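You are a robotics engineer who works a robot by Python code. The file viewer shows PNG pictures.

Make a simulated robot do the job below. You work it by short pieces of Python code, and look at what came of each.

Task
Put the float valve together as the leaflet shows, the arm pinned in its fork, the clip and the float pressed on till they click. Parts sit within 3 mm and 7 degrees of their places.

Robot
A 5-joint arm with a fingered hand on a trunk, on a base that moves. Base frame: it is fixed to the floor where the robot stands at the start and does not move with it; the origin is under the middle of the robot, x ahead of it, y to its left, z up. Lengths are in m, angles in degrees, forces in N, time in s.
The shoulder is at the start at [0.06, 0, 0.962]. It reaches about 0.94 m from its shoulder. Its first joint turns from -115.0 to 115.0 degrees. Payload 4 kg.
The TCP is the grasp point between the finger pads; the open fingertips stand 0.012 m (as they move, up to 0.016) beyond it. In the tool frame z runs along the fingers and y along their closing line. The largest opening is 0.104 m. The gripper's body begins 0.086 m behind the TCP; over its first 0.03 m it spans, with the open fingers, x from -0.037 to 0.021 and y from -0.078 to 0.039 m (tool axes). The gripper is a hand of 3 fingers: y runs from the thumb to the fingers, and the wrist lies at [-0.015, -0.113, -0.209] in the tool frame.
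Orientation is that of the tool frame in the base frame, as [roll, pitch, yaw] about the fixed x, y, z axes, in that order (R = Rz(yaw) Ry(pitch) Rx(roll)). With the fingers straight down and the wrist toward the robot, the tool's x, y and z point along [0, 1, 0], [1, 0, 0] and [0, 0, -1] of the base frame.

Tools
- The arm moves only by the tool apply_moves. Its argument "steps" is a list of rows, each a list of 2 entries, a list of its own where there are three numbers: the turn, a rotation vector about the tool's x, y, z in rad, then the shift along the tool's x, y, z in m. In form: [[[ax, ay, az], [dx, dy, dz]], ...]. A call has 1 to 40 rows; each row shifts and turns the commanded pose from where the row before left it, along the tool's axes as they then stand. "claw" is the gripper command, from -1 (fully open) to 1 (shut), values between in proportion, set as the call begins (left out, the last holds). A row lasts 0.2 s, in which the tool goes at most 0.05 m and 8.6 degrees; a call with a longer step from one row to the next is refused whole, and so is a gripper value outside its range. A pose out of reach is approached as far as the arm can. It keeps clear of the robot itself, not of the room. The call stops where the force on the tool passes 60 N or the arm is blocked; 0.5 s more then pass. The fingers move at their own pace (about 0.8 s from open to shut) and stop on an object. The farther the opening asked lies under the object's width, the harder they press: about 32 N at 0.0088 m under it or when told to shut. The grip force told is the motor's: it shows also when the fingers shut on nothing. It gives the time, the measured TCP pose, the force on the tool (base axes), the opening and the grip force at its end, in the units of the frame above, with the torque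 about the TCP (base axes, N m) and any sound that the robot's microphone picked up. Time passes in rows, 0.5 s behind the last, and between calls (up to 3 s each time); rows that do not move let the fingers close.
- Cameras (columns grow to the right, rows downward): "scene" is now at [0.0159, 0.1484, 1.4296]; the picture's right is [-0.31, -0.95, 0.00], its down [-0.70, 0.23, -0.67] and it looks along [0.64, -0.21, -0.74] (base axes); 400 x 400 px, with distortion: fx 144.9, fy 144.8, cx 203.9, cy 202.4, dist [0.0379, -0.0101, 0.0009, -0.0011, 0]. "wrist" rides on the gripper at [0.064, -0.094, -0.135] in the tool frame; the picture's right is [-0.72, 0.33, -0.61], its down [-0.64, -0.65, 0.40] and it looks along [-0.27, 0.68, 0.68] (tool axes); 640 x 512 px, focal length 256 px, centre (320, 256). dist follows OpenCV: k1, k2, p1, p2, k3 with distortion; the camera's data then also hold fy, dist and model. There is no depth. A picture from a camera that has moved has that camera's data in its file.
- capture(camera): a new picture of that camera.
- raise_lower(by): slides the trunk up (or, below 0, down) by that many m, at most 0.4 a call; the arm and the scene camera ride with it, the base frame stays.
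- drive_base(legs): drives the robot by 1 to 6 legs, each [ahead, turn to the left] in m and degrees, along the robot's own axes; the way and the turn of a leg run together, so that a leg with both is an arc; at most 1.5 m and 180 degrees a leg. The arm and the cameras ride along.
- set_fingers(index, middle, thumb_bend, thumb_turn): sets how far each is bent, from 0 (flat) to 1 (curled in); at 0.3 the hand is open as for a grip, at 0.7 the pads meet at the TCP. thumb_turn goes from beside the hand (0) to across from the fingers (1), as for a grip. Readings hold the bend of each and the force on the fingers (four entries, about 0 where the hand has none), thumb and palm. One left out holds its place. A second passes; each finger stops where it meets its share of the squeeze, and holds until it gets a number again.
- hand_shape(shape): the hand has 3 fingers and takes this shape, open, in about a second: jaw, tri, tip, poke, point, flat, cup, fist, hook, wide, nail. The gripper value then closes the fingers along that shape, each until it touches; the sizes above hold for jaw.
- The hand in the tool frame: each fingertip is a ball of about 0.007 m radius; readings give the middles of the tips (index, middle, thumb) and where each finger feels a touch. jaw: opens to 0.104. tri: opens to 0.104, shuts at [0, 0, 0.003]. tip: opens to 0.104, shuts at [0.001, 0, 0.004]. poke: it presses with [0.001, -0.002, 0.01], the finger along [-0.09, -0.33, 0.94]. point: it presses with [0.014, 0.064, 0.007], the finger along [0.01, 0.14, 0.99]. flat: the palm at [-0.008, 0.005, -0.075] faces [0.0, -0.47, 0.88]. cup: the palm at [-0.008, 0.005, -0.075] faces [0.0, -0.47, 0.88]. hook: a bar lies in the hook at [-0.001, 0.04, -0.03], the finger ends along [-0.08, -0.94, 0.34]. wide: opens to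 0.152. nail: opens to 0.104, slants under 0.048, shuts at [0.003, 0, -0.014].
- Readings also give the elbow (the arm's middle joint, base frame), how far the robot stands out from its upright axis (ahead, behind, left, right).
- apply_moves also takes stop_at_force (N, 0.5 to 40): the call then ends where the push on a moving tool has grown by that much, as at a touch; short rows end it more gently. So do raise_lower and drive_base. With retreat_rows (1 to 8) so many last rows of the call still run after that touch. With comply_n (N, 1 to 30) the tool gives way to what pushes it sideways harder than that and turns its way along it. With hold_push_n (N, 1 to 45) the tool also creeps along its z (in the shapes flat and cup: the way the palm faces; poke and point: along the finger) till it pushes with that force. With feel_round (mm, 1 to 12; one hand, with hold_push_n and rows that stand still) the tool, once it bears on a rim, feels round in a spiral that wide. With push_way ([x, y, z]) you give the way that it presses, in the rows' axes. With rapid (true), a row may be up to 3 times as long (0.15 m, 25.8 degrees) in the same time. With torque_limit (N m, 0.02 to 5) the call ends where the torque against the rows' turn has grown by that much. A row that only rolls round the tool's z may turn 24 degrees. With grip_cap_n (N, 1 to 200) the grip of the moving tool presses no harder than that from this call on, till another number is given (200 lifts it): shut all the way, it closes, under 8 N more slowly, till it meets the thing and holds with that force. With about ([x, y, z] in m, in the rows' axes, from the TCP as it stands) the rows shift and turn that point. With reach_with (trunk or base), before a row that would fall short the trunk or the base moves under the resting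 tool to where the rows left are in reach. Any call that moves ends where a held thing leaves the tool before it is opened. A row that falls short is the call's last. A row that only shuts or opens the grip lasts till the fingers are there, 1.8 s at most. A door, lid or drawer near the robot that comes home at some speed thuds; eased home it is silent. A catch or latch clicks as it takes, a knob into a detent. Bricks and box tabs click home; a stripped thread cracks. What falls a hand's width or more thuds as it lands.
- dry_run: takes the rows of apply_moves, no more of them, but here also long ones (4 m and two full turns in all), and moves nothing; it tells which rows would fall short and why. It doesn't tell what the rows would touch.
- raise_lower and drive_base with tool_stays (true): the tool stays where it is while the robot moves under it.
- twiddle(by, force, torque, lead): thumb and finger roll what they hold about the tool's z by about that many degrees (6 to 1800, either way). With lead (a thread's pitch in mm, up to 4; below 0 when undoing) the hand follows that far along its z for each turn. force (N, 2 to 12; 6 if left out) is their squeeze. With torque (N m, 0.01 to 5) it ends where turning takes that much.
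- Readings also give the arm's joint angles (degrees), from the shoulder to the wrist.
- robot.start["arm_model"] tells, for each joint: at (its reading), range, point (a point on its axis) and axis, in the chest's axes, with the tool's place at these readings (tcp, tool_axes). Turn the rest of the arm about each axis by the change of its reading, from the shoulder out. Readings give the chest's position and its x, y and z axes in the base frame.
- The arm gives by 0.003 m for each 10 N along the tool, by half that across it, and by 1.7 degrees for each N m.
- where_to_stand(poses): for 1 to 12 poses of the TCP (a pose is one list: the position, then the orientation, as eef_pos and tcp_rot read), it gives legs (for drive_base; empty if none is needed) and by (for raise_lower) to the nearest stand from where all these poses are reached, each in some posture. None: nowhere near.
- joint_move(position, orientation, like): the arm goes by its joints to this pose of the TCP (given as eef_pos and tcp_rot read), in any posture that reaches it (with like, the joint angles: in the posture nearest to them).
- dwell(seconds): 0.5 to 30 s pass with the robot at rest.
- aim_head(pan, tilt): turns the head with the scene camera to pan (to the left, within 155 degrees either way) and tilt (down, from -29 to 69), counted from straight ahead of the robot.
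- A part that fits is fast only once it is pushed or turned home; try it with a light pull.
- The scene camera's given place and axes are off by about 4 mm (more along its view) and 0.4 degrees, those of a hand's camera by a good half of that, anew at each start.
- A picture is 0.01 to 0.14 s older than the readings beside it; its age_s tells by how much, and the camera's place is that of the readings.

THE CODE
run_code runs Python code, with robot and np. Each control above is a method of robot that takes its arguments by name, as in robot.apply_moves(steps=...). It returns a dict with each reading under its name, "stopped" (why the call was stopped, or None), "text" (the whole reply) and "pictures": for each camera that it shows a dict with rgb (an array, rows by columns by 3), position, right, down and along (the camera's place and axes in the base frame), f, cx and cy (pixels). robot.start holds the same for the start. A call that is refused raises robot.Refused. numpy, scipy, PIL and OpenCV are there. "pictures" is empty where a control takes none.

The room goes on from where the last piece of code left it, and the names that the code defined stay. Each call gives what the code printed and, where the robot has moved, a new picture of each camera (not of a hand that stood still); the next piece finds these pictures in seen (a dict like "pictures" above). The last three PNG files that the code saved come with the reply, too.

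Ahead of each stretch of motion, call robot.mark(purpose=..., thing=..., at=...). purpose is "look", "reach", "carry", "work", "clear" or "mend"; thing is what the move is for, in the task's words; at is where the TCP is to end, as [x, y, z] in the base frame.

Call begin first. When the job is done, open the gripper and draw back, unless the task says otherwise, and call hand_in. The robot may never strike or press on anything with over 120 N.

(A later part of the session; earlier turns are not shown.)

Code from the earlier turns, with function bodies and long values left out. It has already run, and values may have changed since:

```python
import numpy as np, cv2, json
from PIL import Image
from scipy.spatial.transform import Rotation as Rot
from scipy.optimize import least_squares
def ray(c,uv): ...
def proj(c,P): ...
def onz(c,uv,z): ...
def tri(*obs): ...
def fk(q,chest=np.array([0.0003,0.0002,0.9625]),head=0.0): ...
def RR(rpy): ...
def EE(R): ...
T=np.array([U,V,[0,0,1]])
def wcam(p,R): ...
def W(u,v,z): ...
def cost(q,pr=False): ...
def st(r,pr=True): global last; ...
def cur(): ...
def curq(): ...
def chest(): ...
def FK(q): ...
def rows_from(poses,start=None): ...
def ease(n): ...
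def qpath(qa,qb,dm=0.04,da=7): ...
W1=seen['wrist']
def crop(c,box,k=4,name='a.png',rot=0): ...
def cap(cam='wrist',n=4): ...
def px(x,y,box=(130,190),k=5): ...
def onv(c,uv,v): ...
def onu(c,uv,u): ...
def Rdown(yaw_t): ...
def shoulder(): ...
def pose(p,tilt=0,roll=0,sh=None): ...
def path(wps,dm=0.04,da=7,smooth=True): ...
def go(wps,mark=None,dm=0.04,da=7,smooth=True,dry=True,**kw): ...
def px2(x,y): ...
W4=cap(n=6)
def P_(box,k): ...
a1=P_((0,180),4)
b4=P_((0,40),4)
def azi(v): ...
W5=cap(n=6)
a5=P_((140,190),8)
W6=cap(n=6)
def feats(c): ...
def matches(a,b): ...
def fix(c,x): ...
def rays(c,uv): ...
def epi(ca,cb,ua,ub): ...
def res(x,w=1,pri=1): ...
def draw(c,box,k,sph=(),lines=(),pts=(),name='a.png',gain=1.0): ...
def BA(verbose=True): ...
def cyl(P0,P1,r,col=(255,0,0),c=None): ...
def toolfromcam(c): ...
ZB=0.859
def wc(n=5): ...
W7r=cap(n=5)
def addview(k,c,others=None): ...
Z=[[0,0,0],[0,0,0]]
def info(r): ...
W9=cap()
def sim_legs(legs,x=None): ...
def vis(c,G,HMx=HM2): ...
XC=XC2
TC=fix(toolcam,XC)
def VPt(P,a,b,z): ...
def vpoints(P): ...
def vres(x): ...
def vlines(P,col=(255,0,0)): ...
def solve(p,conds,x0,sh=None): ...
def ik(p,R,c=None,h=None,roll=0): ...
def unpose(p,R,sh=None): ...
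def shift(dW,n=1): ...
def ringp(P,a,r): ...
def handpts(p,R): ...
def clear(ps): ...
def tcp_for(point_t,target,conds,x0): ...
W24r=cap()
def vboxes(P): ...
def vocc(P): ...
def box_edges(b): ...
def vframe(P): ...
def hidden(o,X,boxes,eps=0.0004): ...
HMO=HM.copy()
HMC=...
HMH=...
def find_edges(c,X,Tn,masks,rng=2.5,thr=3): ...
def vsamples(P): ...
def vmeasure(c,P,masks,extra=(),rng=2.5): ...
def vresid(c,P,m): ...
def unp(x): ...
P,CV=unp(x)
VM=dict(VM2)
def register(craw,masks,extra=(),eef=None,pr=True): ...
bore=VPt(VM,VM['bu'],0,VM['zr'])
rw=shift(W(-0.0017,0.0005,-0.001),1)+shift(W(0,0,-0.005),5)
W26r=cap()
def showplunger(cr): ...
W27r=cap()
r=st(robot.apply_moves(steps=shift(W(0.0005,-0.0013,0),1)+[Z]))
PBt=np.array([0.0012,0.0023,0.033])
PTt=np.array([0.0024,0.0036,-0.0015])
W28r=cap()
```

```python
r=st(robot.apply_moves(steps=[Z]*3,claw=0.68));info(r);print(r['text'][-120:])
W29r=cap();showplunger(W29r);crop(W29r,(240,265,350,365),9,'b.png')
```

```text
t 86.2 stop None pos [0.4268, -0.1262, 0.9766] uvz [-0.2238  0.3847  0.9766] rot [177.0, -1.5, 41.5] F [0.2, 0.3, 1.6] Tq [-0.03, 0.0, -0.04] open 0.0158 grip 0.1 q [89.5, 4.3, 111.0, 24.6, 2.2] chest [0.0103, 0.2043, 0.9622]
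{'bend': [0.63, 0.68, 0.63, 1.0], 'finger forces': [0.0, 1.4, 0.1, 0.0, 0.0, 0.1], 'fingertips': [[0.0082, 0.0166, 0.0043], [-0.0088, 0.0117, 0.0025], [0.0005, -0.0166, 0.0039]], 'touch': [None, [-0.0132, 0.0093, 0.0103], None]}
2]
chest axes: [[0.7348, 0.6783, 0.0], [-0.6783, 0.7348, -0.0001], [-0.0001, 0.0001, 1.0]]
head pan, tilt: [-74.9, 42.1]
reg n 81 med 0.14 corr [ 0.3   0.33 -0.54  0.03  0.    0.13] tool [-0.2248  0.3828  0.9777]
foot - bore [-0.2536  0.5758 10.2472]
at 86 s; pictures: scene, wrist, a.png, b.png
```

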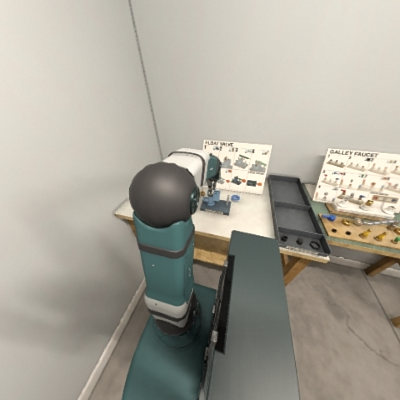

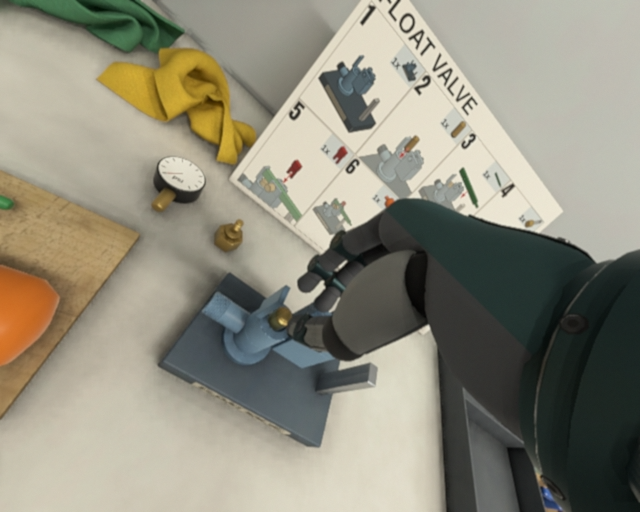

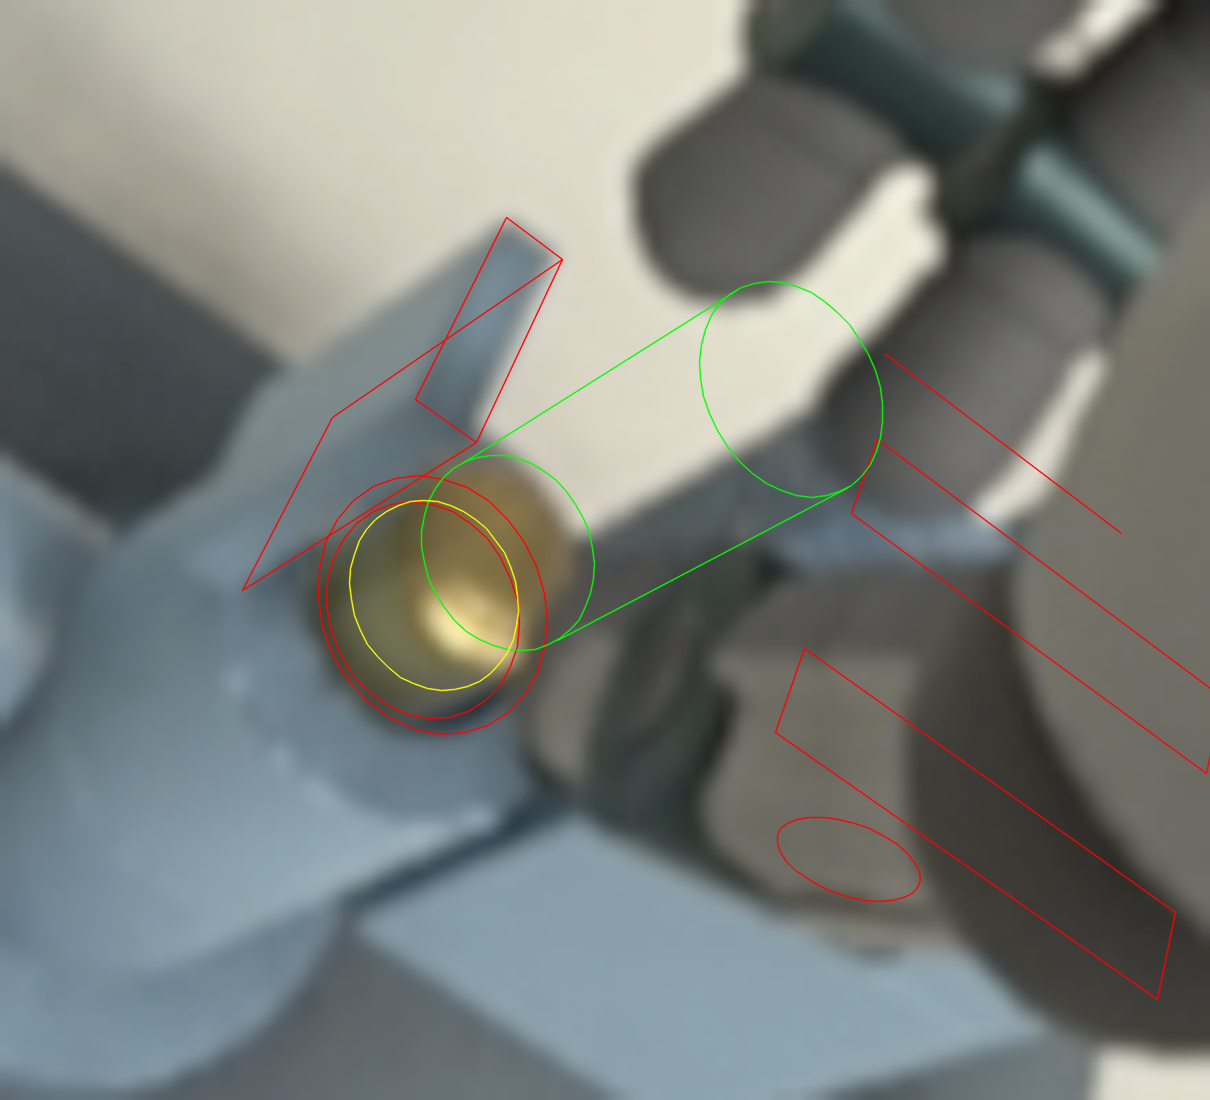

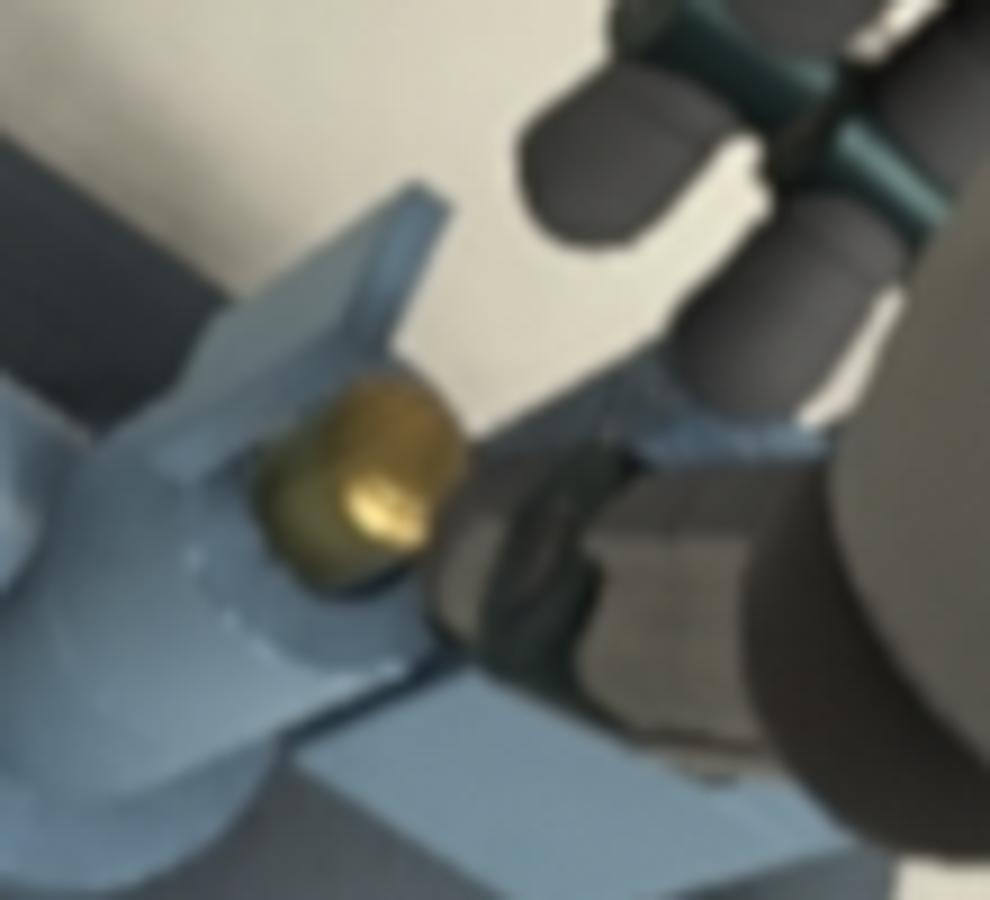

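```python
print('plunger dome base z',[(z,T@(onz(register(W29r,[HMC],eef=cur(),pr=False)[0],(240+490/11,265+562/11),z)-bore)*1e3) for z in (0.942,0.944)])
r=go([(W(-.225,.384,1.005),2,1)],('clear','plunger'),dm=0.015,claw=0.35)
robot.mark(purpose='reach',thing='arm',at=W(-.387,.384,1.005).tolist())
r=st(robot.drive_base(legs=[[0.163,0]]));print(T@shoulder())
W30r=cap();W30=fix(W30r,XC)
crop(W30,(60,170,300,410),5)
```

```text
plunger dome base z [(0.942, array([-0.1124,  0.7968,  7.3   ])), (0.944, array([-0.8595, -0.4343,  9.3   ]))]
t 87.0 stop None pos [0.4271, -0.1225, 1.0037] uvz [-0.2266  0.3822  1.0037] rot [177.8, -0.7, 42.5] F [-0.9, -0.5, -0.2] Tq [-0.01, -0.02, 0.0] open 0.0334 grip 0.1 q [89.3, 3.2, 107.3, 30.3, 1.1] chest [0.0103, 0.2044, 0.9622]
 rows 2 err mm [-1.6 -1.8 -1.3] deg [-0.2  0.1  0.2]
t 88.3 stop None pos [0.5503, -0.011, 1.0042] uvz [-0.3927  0.3856  1.0042] rot [177.7, -0.6, 42.3] F [1.2, 0.3, 0.3] Tq [-0.04, 0.03, 0.0] open 0.0339 grip 0.0 q [89.3, 3.4, 107.1, 30.3, 1.1] chest [0.1357, 0.3189, 0.9626]
[-0.3775 -0.138   0.9626]
at 88 s; pictures: scene, wrist, a.png
```

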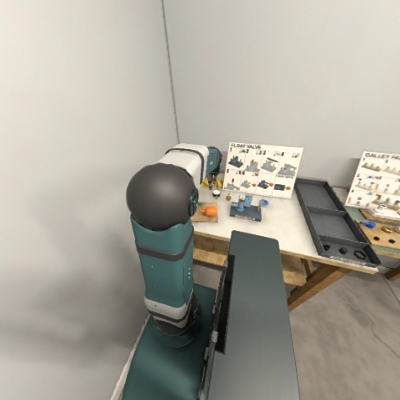

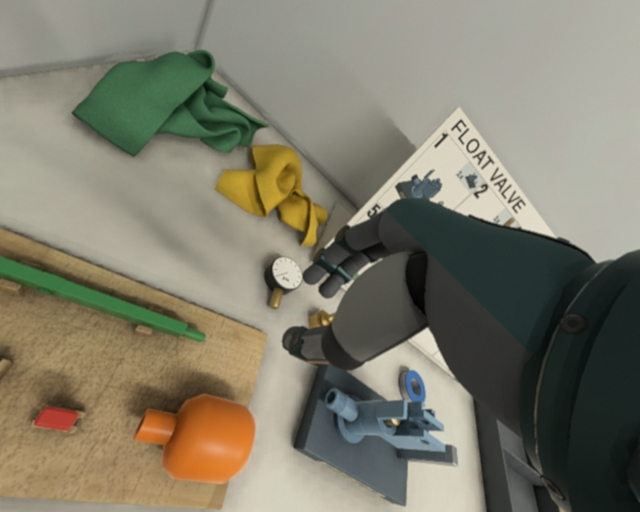

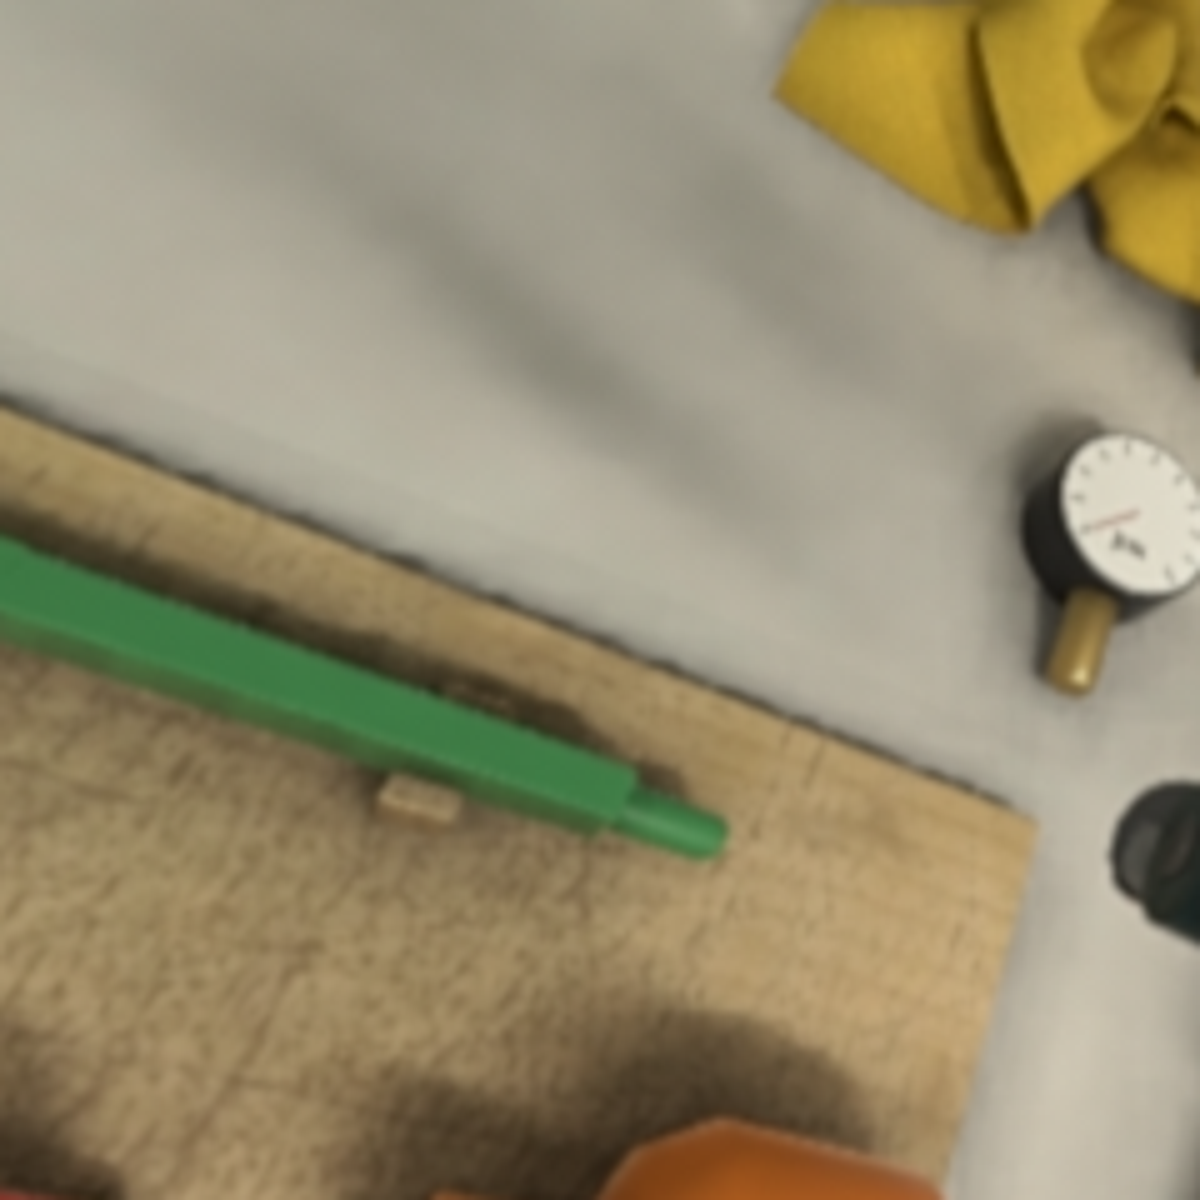

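```python
r=go([(W(-.497,.361,.925),0,0)],('reach','arm'),dm=0.03)
W31r=cap();W31=fix(W31r,XC)
print(azi(cur()[1][:,1]))
crop(W31,(120,220,400,400),5)
```

```text
t 90.1 stop None pos [0.6068, 0.0761, 0.9262] uvz [-0.4936  0.3611  0.9262] rot [-179.8, 0.0, 55.1] F [-0.5, 0.2, -0.3] Tq [-0.01, -0.01, 0.01] open 0.0339 grip 0.1 q [77.5, 7.4, 114.9, 20.8, -0.1] chest [0.1348, 0.3177, 0.9617]
 rows 6 err mm [3.4 0.1 1.2] deg [ 0.2 -0.  -0. ]
101.76726136743503
at 90 s; pictures: scene, wrist, a.png
```

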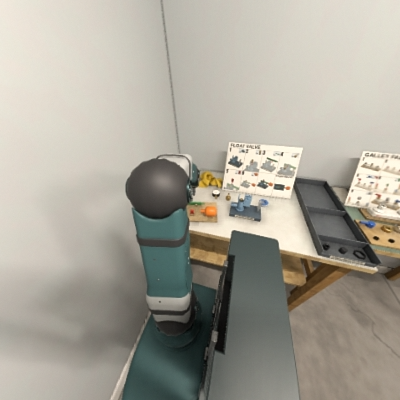

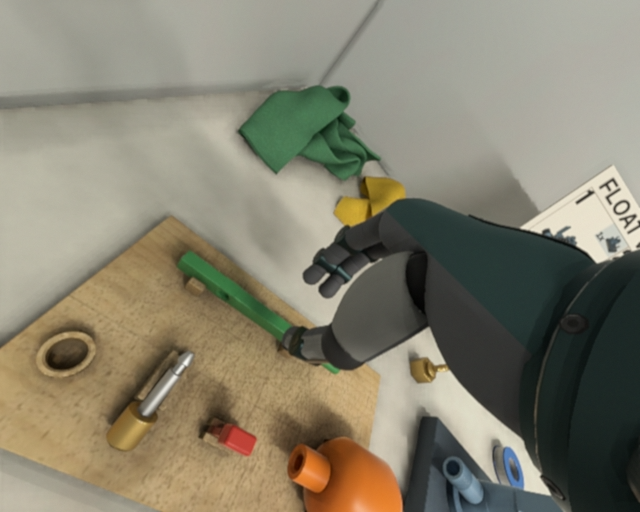

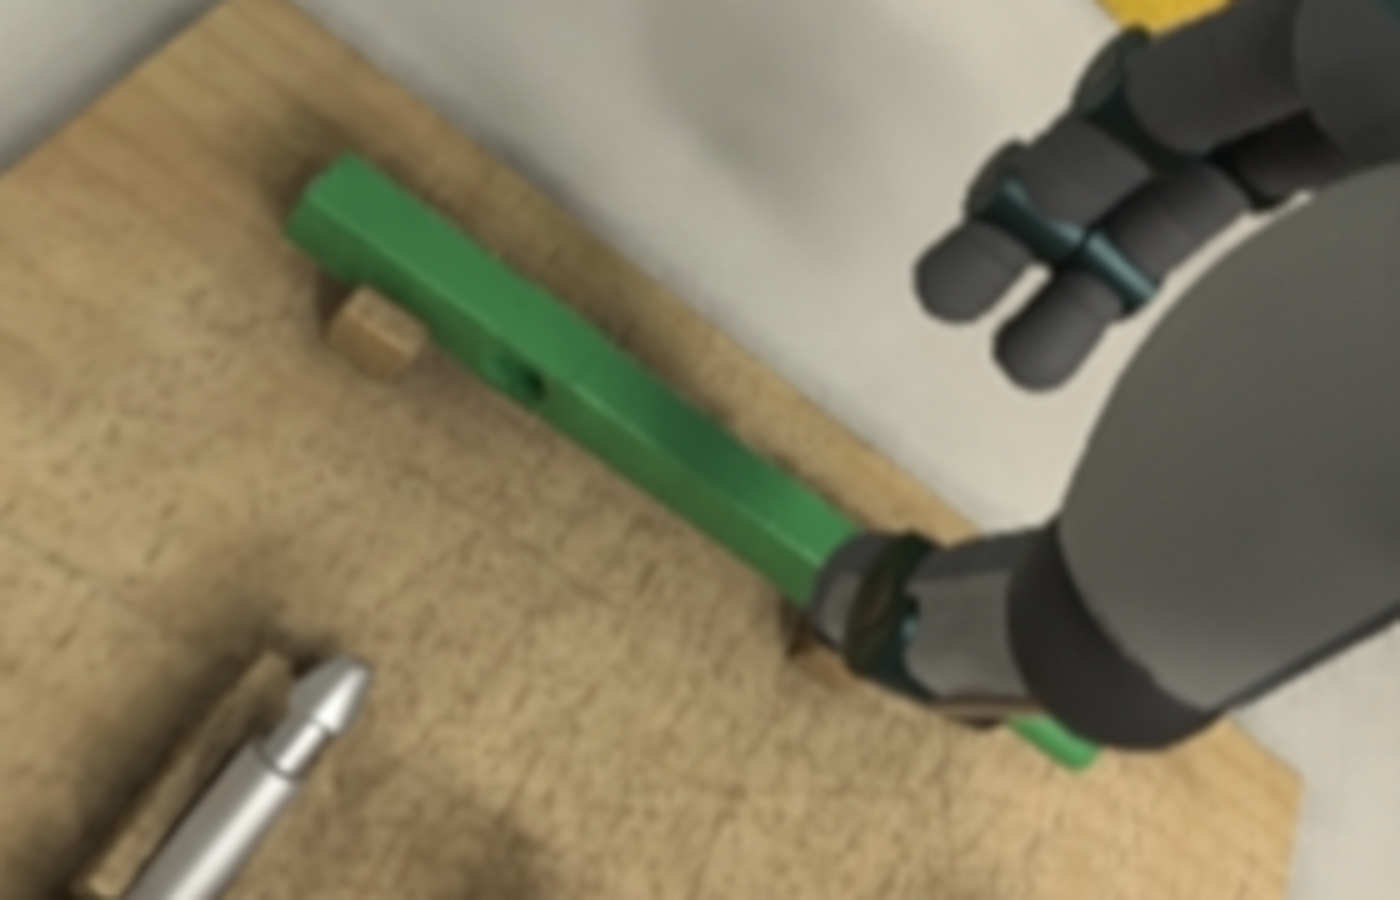

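```python
BO=np.array([-0.5853,0.2196]);BY=np.radians(12.3);BM=np.array([[np.cos(BY),-np.sin(BY)],[np.sin(BY),np.cos(BY)]])
def BP(a,b,z): 
    a,b,z=np.broadcast_arrays(a,b,z);uv=BO+np.stack([a,b],-1)@BM.T;return np.concatenate([uv,z[...,None]],-1)@T
RES=0.0005
ga,gb=np.meshgrid(np.arange(-0.01,0.27,RES),np.arange(0.16,-0.01,-RES))
def ortho(c,z,masks=()):
    X=BP(ga,gb,z).reshape(-1,3);uv=(proj(c,X)-0.5).reshape(ga.shape+(2,)).astype(np.float32)
    im=cv2.remap(c['rgb'],uv[...,0],uv[...,1],cv2.INTER_CUBIC);m=np.full((512,640),255,np.uint8);m[:3]=0;m[-3:]=0;m[:,:3]=0;m[:,-3:]=0
    for q in masks: cv2.fillPoly(m,[q.astype(np.int32)],0)
    rgb=cv2.GaussianBlur(c['rgb'],(0,0),1).astype(float)+1;rg=rgb[...,0]/rgb[...,1];bg=rgb[...,2]/rgb[...,1]
    m[(rg<1.05)|(rg>1.38)|(bg>0.85)|(bg<0.5)|(rgb[...,1]<60)]=0
    return im,cv2.remap(cv2.erode(m,np.ones((3,3),np.uint8)),uv[...,0],uv[...,1],cv2.INTER_NEAREST)>0
BV={'W1':(W1,[HMO]),'W4':(W4,[HMO]),'W5':(W5,[HMH]),'W6':(W6,[HMH]),'W7':(W7r,[HMH]),'W9':(W9,[HMC]),'W24':(W24r,[HMC]),'W30':(W30r,[HMH]),'W31':(W31r,[HMH])}
def hp(im):
    g=np.log(cv2.cvtColor(im,cv2.COLOR_RGB2GRAY).astype(np.float32)+5);return cv2.GaussianBlur(g,(0,0),1.0)-cv2.GaussianBlur(g,(0,0),4)
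def pmatch(ca,cb,oa,ob,z,sr=10,h=14):
    (ia,ma),(ib,mb)=oa,ob;A,B=hp(ia),hp(ib);out=[]
    for y in range(h+sr,A.shape[0]-h-sr,20):
        for x in range(h+sr,A.shape[1]-h-sr,20):
            if not(ma[y-h:y+h+1,x-h:x+h+1].all() and mb[y-h:y+h+1,x-h:x+h+1].all()): continue
            r=cv2.matchTemplate(B[y-h-sr:y+h+sr+1,x-h-sr:x+h+sr+1],A[y-h:y+h+1,x-h:x+h+1],cv2.TM_CCOEFF_NORMED);j,i=np.unravel_index(r.argmax(),r.shape)
            if r[j,i]<0.7 or min(i,j)==0 or max(i,j)==2*sr: continue
            dx=i-sr+0.5*(r[j,i-1]-r[j,i+1])/(r[j,i-1]-2*r[j,i]+r[j,i+1]);dy=j-sr+0.5*(r[j-1,i]-r[j+1,i])/(r[j-1,i]-2*r[j,i]+r[j+1,i])
            out.append((proj(ca,BP(ga[y,x],gb[y,x],z))[0],proj(cb,BP(ga[y,x]+dx*RES,gb[y,x]-dy*RES,z))[0]))
    return np.array(out)
def onzs(c,uv,z):
    d=rays(c,uv);return c['position']+d*((z-c['position'][2])/d[:,2])[:,None]
def boardBA(x=None):
    ks=list(BV);x=np.r_[ZB,np.zeros(6*len(ks))];sc=np.r_[0.001,np.tile([.8,.8,.8,.1,.1,.1],len(ks))]
    cams=lambda x:{k:fix(fix(BV[k][0],XC),np.r_[x[1+6*i:7+6*i],0]) for i,k in enumerate(ks)}
    for it in range(2):
        CB=cams(x);O={k:ortho(CB[k],x[0],BV[k][1]) for k in ks}
        M={(a,b):pmatch(CB[a],CB[b],O[a],O[b],x[0],sr=10 if it==0 else 4) for i,a in enumerate(ks) for b in ks[i+1:]};M={k:m for k,m in M.items() if len(m)>3}
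        def f(x):
            CB=cams(x);return np.concatenate([((onzs(CB[a],m[:,0],x[0])-onzs(CB[b],m[:,1],x[0]))[:,:2]/0.0003).ravel() for (a,b),m in M.items()]+[x[1:]/sc[1:]])
        r=least_squares(f,x,x_scale=sc,loss='soft_l1');x=r.x
    print(x[0],x[1:].reshape(-1,6).round(2),np.median(np.abs(r.fun))*0.3,{a+b:len(m) for (a,b),m in M.items()})
    return x[0],cams(x)
ZB,CB=boardBA()
Image.fromarray(np.vstack([np.hstack([ortho(CB[k],ZB)[0] for k in kk]) for kk in (('W1','W5','W7'),('W30','W31','W4'))])).save('a.png')
```

```text
0.8595592585478016 [[-0.28  0.29 -0.19 -0.09 -0.05  0.  ]
 [ 0.16 -0.21 -0.03 -0.08 -0.03 -0.05]
 [ 0.85  0.8   1.47 -0.02  0.07  0.  ]
 [-0.15 -0.28 -0.31 -0.03 -0.01 -0.05]
 [ 0.44  0.87 -0.44 -0.08 -0.05 -0.02]
 [ 0.59 -0.13 -0.06 -0.04  0.02 -0.03]
 [-0.51  0.15  0.72 -0.01  0.   -0.02]
 [-0.6   0.15 -0.73 -0.02 -0.04  0.05]
 [-0.92 -0.39 -1.19 -0.03 -0.03 -0.12]] 0.03805678195230311 {'W1W4': 62, 'W1W5': 103, 'W1W6': 35, 'W1W7': 30, 'W1W9': 36, 'W1W24': 28, 'W1W30': 101, 'W1W31': 102, 'W4W5': 28, 'W4W6': 11, 'W4W7': 8, 'W4W9': 9, 'W4W24': 31, 'W4W30': 62, 'W4W31': 44, 'W5W6': 33, 'W5W7': 27, 'W5W9': 33, 'W5W30': 62, 'W5W31': 76, 'W6W7': 35, 'W6W9': 43, 'W6W30': 15, 'W6W31': 30, 'W7W9': 36, 'W7W30': 13, 'W7W31': 25, 'W9W30': 14, 'W9W31': 29, 'W24W30': 28, 'W24W31': 15, 'W30W31': 68}
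at 90 s; pictures: a.png
```

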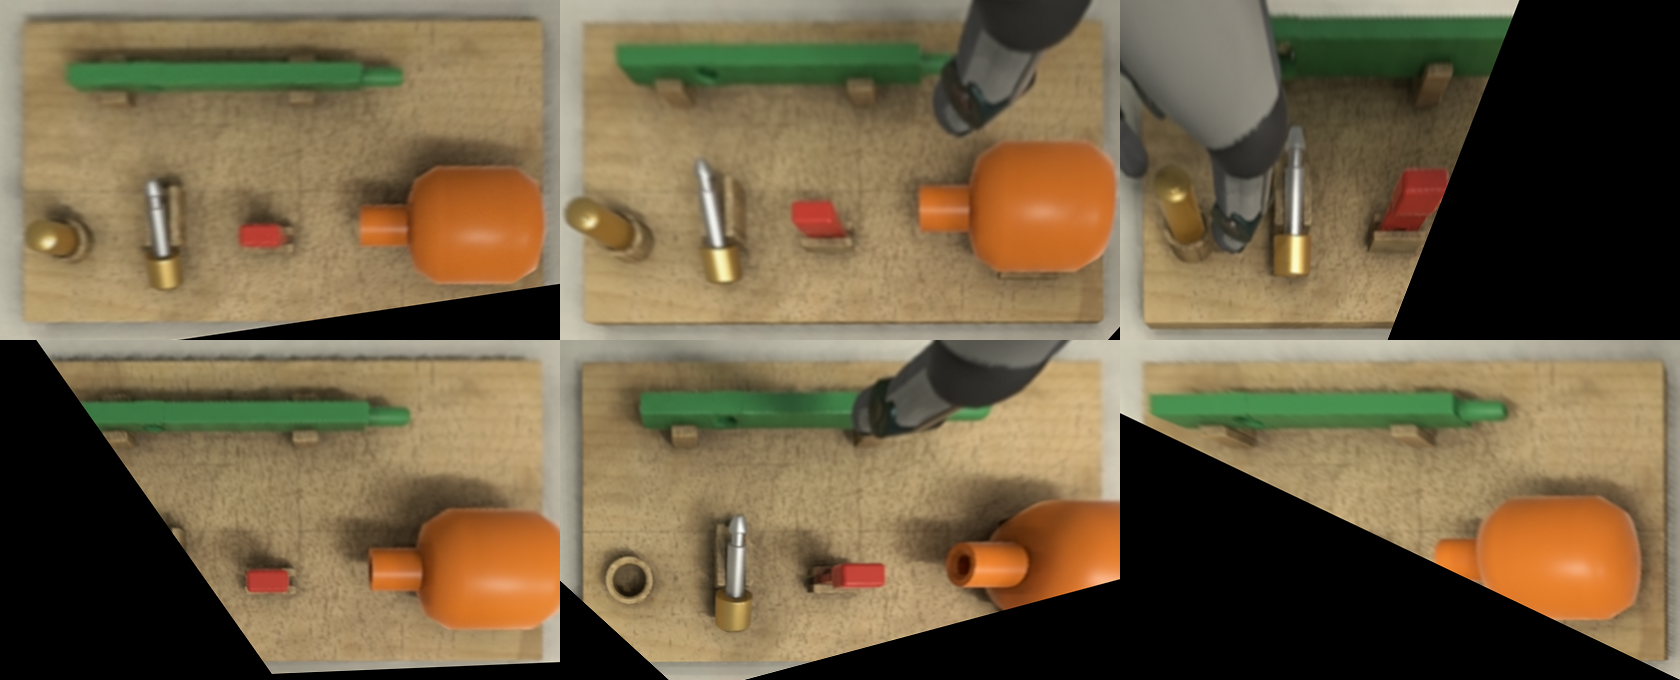

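```python
def chroma(c,kind):
    f=c['rgb'].astype(float)+8;d=dict(c)
    if kind=='green': g=(f[...,1]-f[...,0])/(f[...,1]+f[...,0])*300+60
    elif kind=='red': g=(f[...,0]-f[...,1])/(f[...,1]+f[...,0])*300+20
    d['rgb']=np.repeat(g[...,None],3,2);return d
def box_sil(b,o,n=(12,2,2)):
    """sample points on the silhouette edges of box b seen from o (box frame)"""
    Xs=[];Ts=[]
    for ei,(A,B,i,sj,sk) in enumerate(box_edges(b)):
        j,k=[(1,2),(0,2),(0,1)][i]
        fj=(o[j]-A[j])*(2*sj-1)>0;fk_=(o[k]-A[k])*(2*sk-1)>0
        if fj!=fk_:
            for t in (np.arange(n[i])+1)/(n[i]+1): Xs.append((ei,t));Ts.append(np.eye(3)[i])
    return Xs,np.array(Ts)
def box_pts(b,ids):
    E=box_edges(b);return np.array([E[e][0]+(E[e][1]-E[e][0])*t for e,t in ids])
def barframe(x): return W(*x[:3]),T.T@Rot.from_euler('ZYX',x[3:6],degrees=True).as_matrix()
def barbox(x): return (0,x[6],-x[7],x[7],-x[8],x[8])
o_=T@BP(0.030,0.121,0.874);xb=np.r_[o_,12.3,0,0,0.138,0.005,0.008]
bk=['W1','W4','W5','W7','W30','W31']
for rg in (5,3,2):
    O,M=barframe(xb);ms={}
    for k in bk:
        ids,Tn=box_sil(barbox(xb),M.T@(CB[k]['position']-O),(20,2,3));ok,e,n,w=find_edges(chroma(CB[k],'green'),O+box_pts(barbox(xb),ids)@M.T,Tn@M.T,BV[k][1],rg,8)
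        ms[k]=([i for i,a in zip(ids,ok) if a],e[ok],n[ok])
    def f(x):
        O,M=barframe(x);return np.concatenate([np.sum((proj(CB[k],O+box_pts(barbox(x),m[0])@M.T)-m[1])*m[2],1)/0.4 for k,m in ms.items()]+[[x[5]/1.0]])
    r_=least_squares(f,xb,x_scale=[.001]*3+[.3]*3+[.001]*3,loss='cauchy');xb=r_.x
print(xb,np.median(np.abs(r_.fun))*.4)
O,M=barframe(xb)
def boxlines(b,O,M,col=(255,0,0)): return [([O+M@A,O+M@B],col) for A,B,*_ in box_edges(b)]
a31=P_((120,220),5)
def onplane(c,uv,P0,n):
    o,d=ray(c,uv);return o+d*((P0-o)@n)/(d@n)
for c,uv in [(CB['W31'],a31(517,376)),(CB['W5'],a5(905,425)),(CB['W4'],b4(152,247))]: print('hole',M.T@(onplane(c,uv,O-M[:,1]*xb[7],M[:,1])-O))
print('tip',M.T@(tri((CB['W1'],a1(579,712)),(CB['W4'],b4(515,657)),(CB['W30'],(60+722/5,170+841/5)))[0]-O))
Image.fromarray(np.vstack([draw(CB[k],b,5,lines=boxlines(barbox(xb),O,M),name=None,gain=1.2) for k,b in [('W31',(150,240,400,385)),('W30',(0,245,250,350))]])).save('a.png')
draw(CB['W5'],(220,200,320,340),7,lines=boxlines(barbox(xb),O,M),name='b.png',gain=1.2);
```

```text
[-0.5788  0.3414  0.8742 12.4875 -0.1719 -0.5673  0.1381  0.005   0.0065] 0.30081055627842385
hole [ 0.0389 -0.005  -0.0001]
hole [ 0.038  -0.005   0.0009]
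hole [ 0.0356 -0.005  -0.0007]
tip [ 0.158  -0.0016  0.0024]
at 90 s; pictures: a.png, b.png
```

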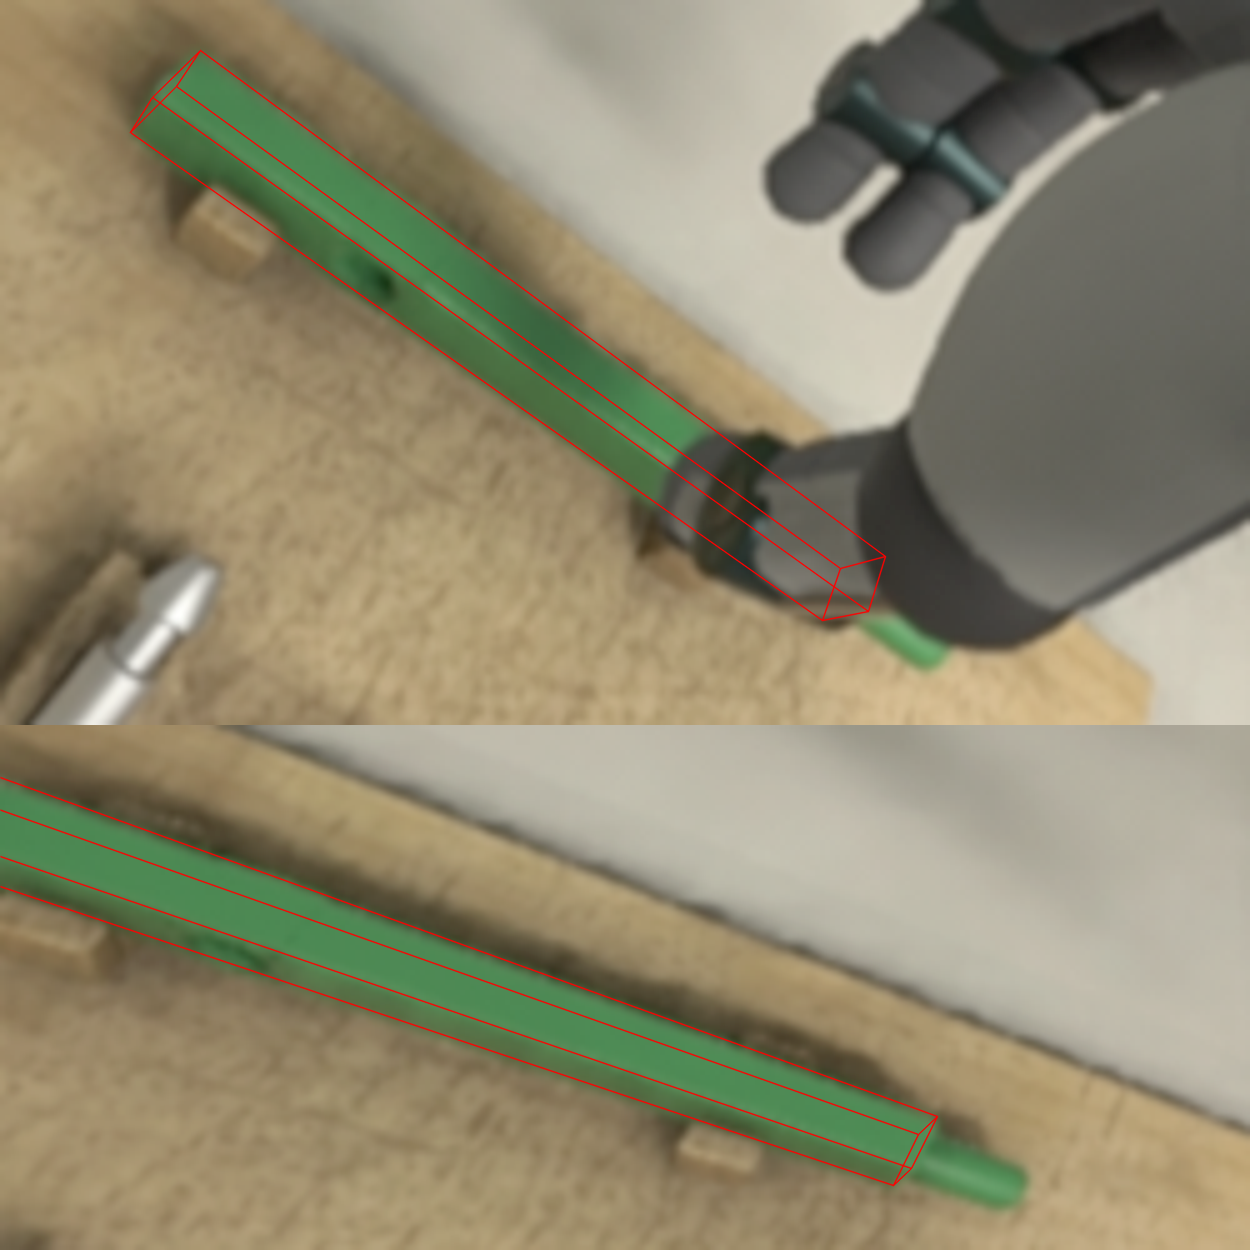

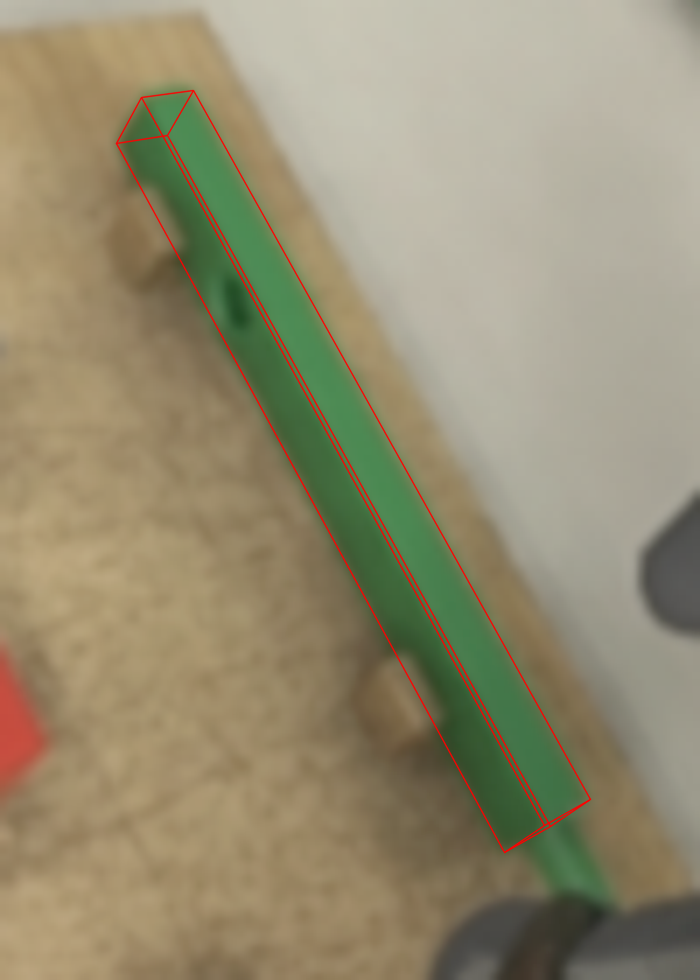

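```python
Ov,Mv=vframe(VM)
c11b=P_((60,125),7)
print('floor right end',[Mv.T@(onplane(CV['W11'],c11b(*a),Ov+Mv[:,0]*VM['fr'],Mv[:,0])-Ov) for a in [(590,547),(640,497)]])
Image.fromarray(np.hstack([draw(CV[k],b,9,name=None,gain=1.5) for k,b in [('W19',(0,0,110,110)),('W11',(90,145,200,255))]])).save('a.png')
cW=CB['W31'];Mc=np.array([cW['right'],cW['down'],cW['along']]).T;Mt=np.array([TC['right'],TC['down'],TC['along']]).T;Rw=Mc@Mt.T;pw=cW['position']-Rw@TC['position']
off=cur()[0]-pw;print('reading minus board-based tool',T@off)
gp=O+M[:,0]*0.081+np.array([0,0,0.004])+M[:,1]*0.001+off
x=solve(gp,lambda R:[R[:,1]@M[:,0],R[2,1]],[0,0]);print(T@gp,x)
r=go([(gp,*x)],('reach','arm'),dm=0.012)
W32r=cap()
def tool_of(c):
    Mc=np.array([c['right'],c['down'],c['along']]).T;R=Mc@Mt.T;return c['position']-R@TC['position'],R
def bregister(craw,masks,refs=('W31','W5','W1','W30','W7'),pr=True):
    c0=fix(craw,XC);x=np.zeros(6);sc=np.array([.8,.8,.8,.1,.1,.1]);OR={k:ortho(CB[k],ZB,BV[k][1]) for k in refs}
    for it in range(2):
        c=fix(c0,np.r_[x,0]);o=ortho(c,ZB,masks);ms=[(onzs(CB[k],m[:,0],ZB),m[:,1]) for k in refs for m in [pmatch(CB[k],c,OR[k],o,ZB,sr=10 if it==0 else 4)] if len(m)]
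        X=np.vstack([m[0] for m in ms]);uv=np.vstack([m[1] for m in ms])
        r=least_squares(lambda x:np.r_[((proj(fix(c0,np.r_[x,0]),X)-uv)/0.4).ravel(),x/sc],x,x_scale=sc,loss='soft_l1');x=r.x
    c=fix(c0,np.r_[x,0]);p,R=tool_of(c)
    if pr: print('breg n',len(X),'med px',(np.median(np.abs(r.fun))*.4).round(2),x.round(2),'tool',T@p)
    return c,p,R
c,p,R=bregister(W32r,[HMH]);print('bar in tool',R.T@(O+M[:,0]*0.081-p),R.T@M[:,0])
draw(c,(210,215,390,375),6,lines=boxlines(barbox(xb),O,M),name='b.png',gain=1.2);
```

```text
floor right end [array([ 0.0217, -0.005 ,  0.9504]), array([0.0217, 0.0049, 0.9514])]
reading minus board-based tool [0.0018 0.0004 0.0005]
[-0.4981  0.3604  0.8789] [ 0.0011 -0.5092]
t 91.5 stop None pos [0.6097, 0.082, 0.8799] uvz [-0.4998  0.3588  0.8799] rot [-179.9, 0.1, 55.6] F [0.4, -1.1, -0.3] Tq [-0.02, -0.02, -0.01] open 0.0339 grip 0.2 q [77.0, 11.5, 118.3, 13.3, 0.0] chest [0.1348, 0.3178, 0.9617]
 rows 5 err mm [-1.7 -1.6  1. ] deg [0.1 0.2 0.2]
breg n 285 med px 0.06 [-0.99 -0.66 -0.38  0.01 -0.11 -0.01] tool [-0.5002  0.3596  0.879 ]
bar in tool [-0.0004 -0.0007  0.0046] [-1.      0.0048 -0.0028]
at 91 s; pictures: scene, wrist, a.png, b.png
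```

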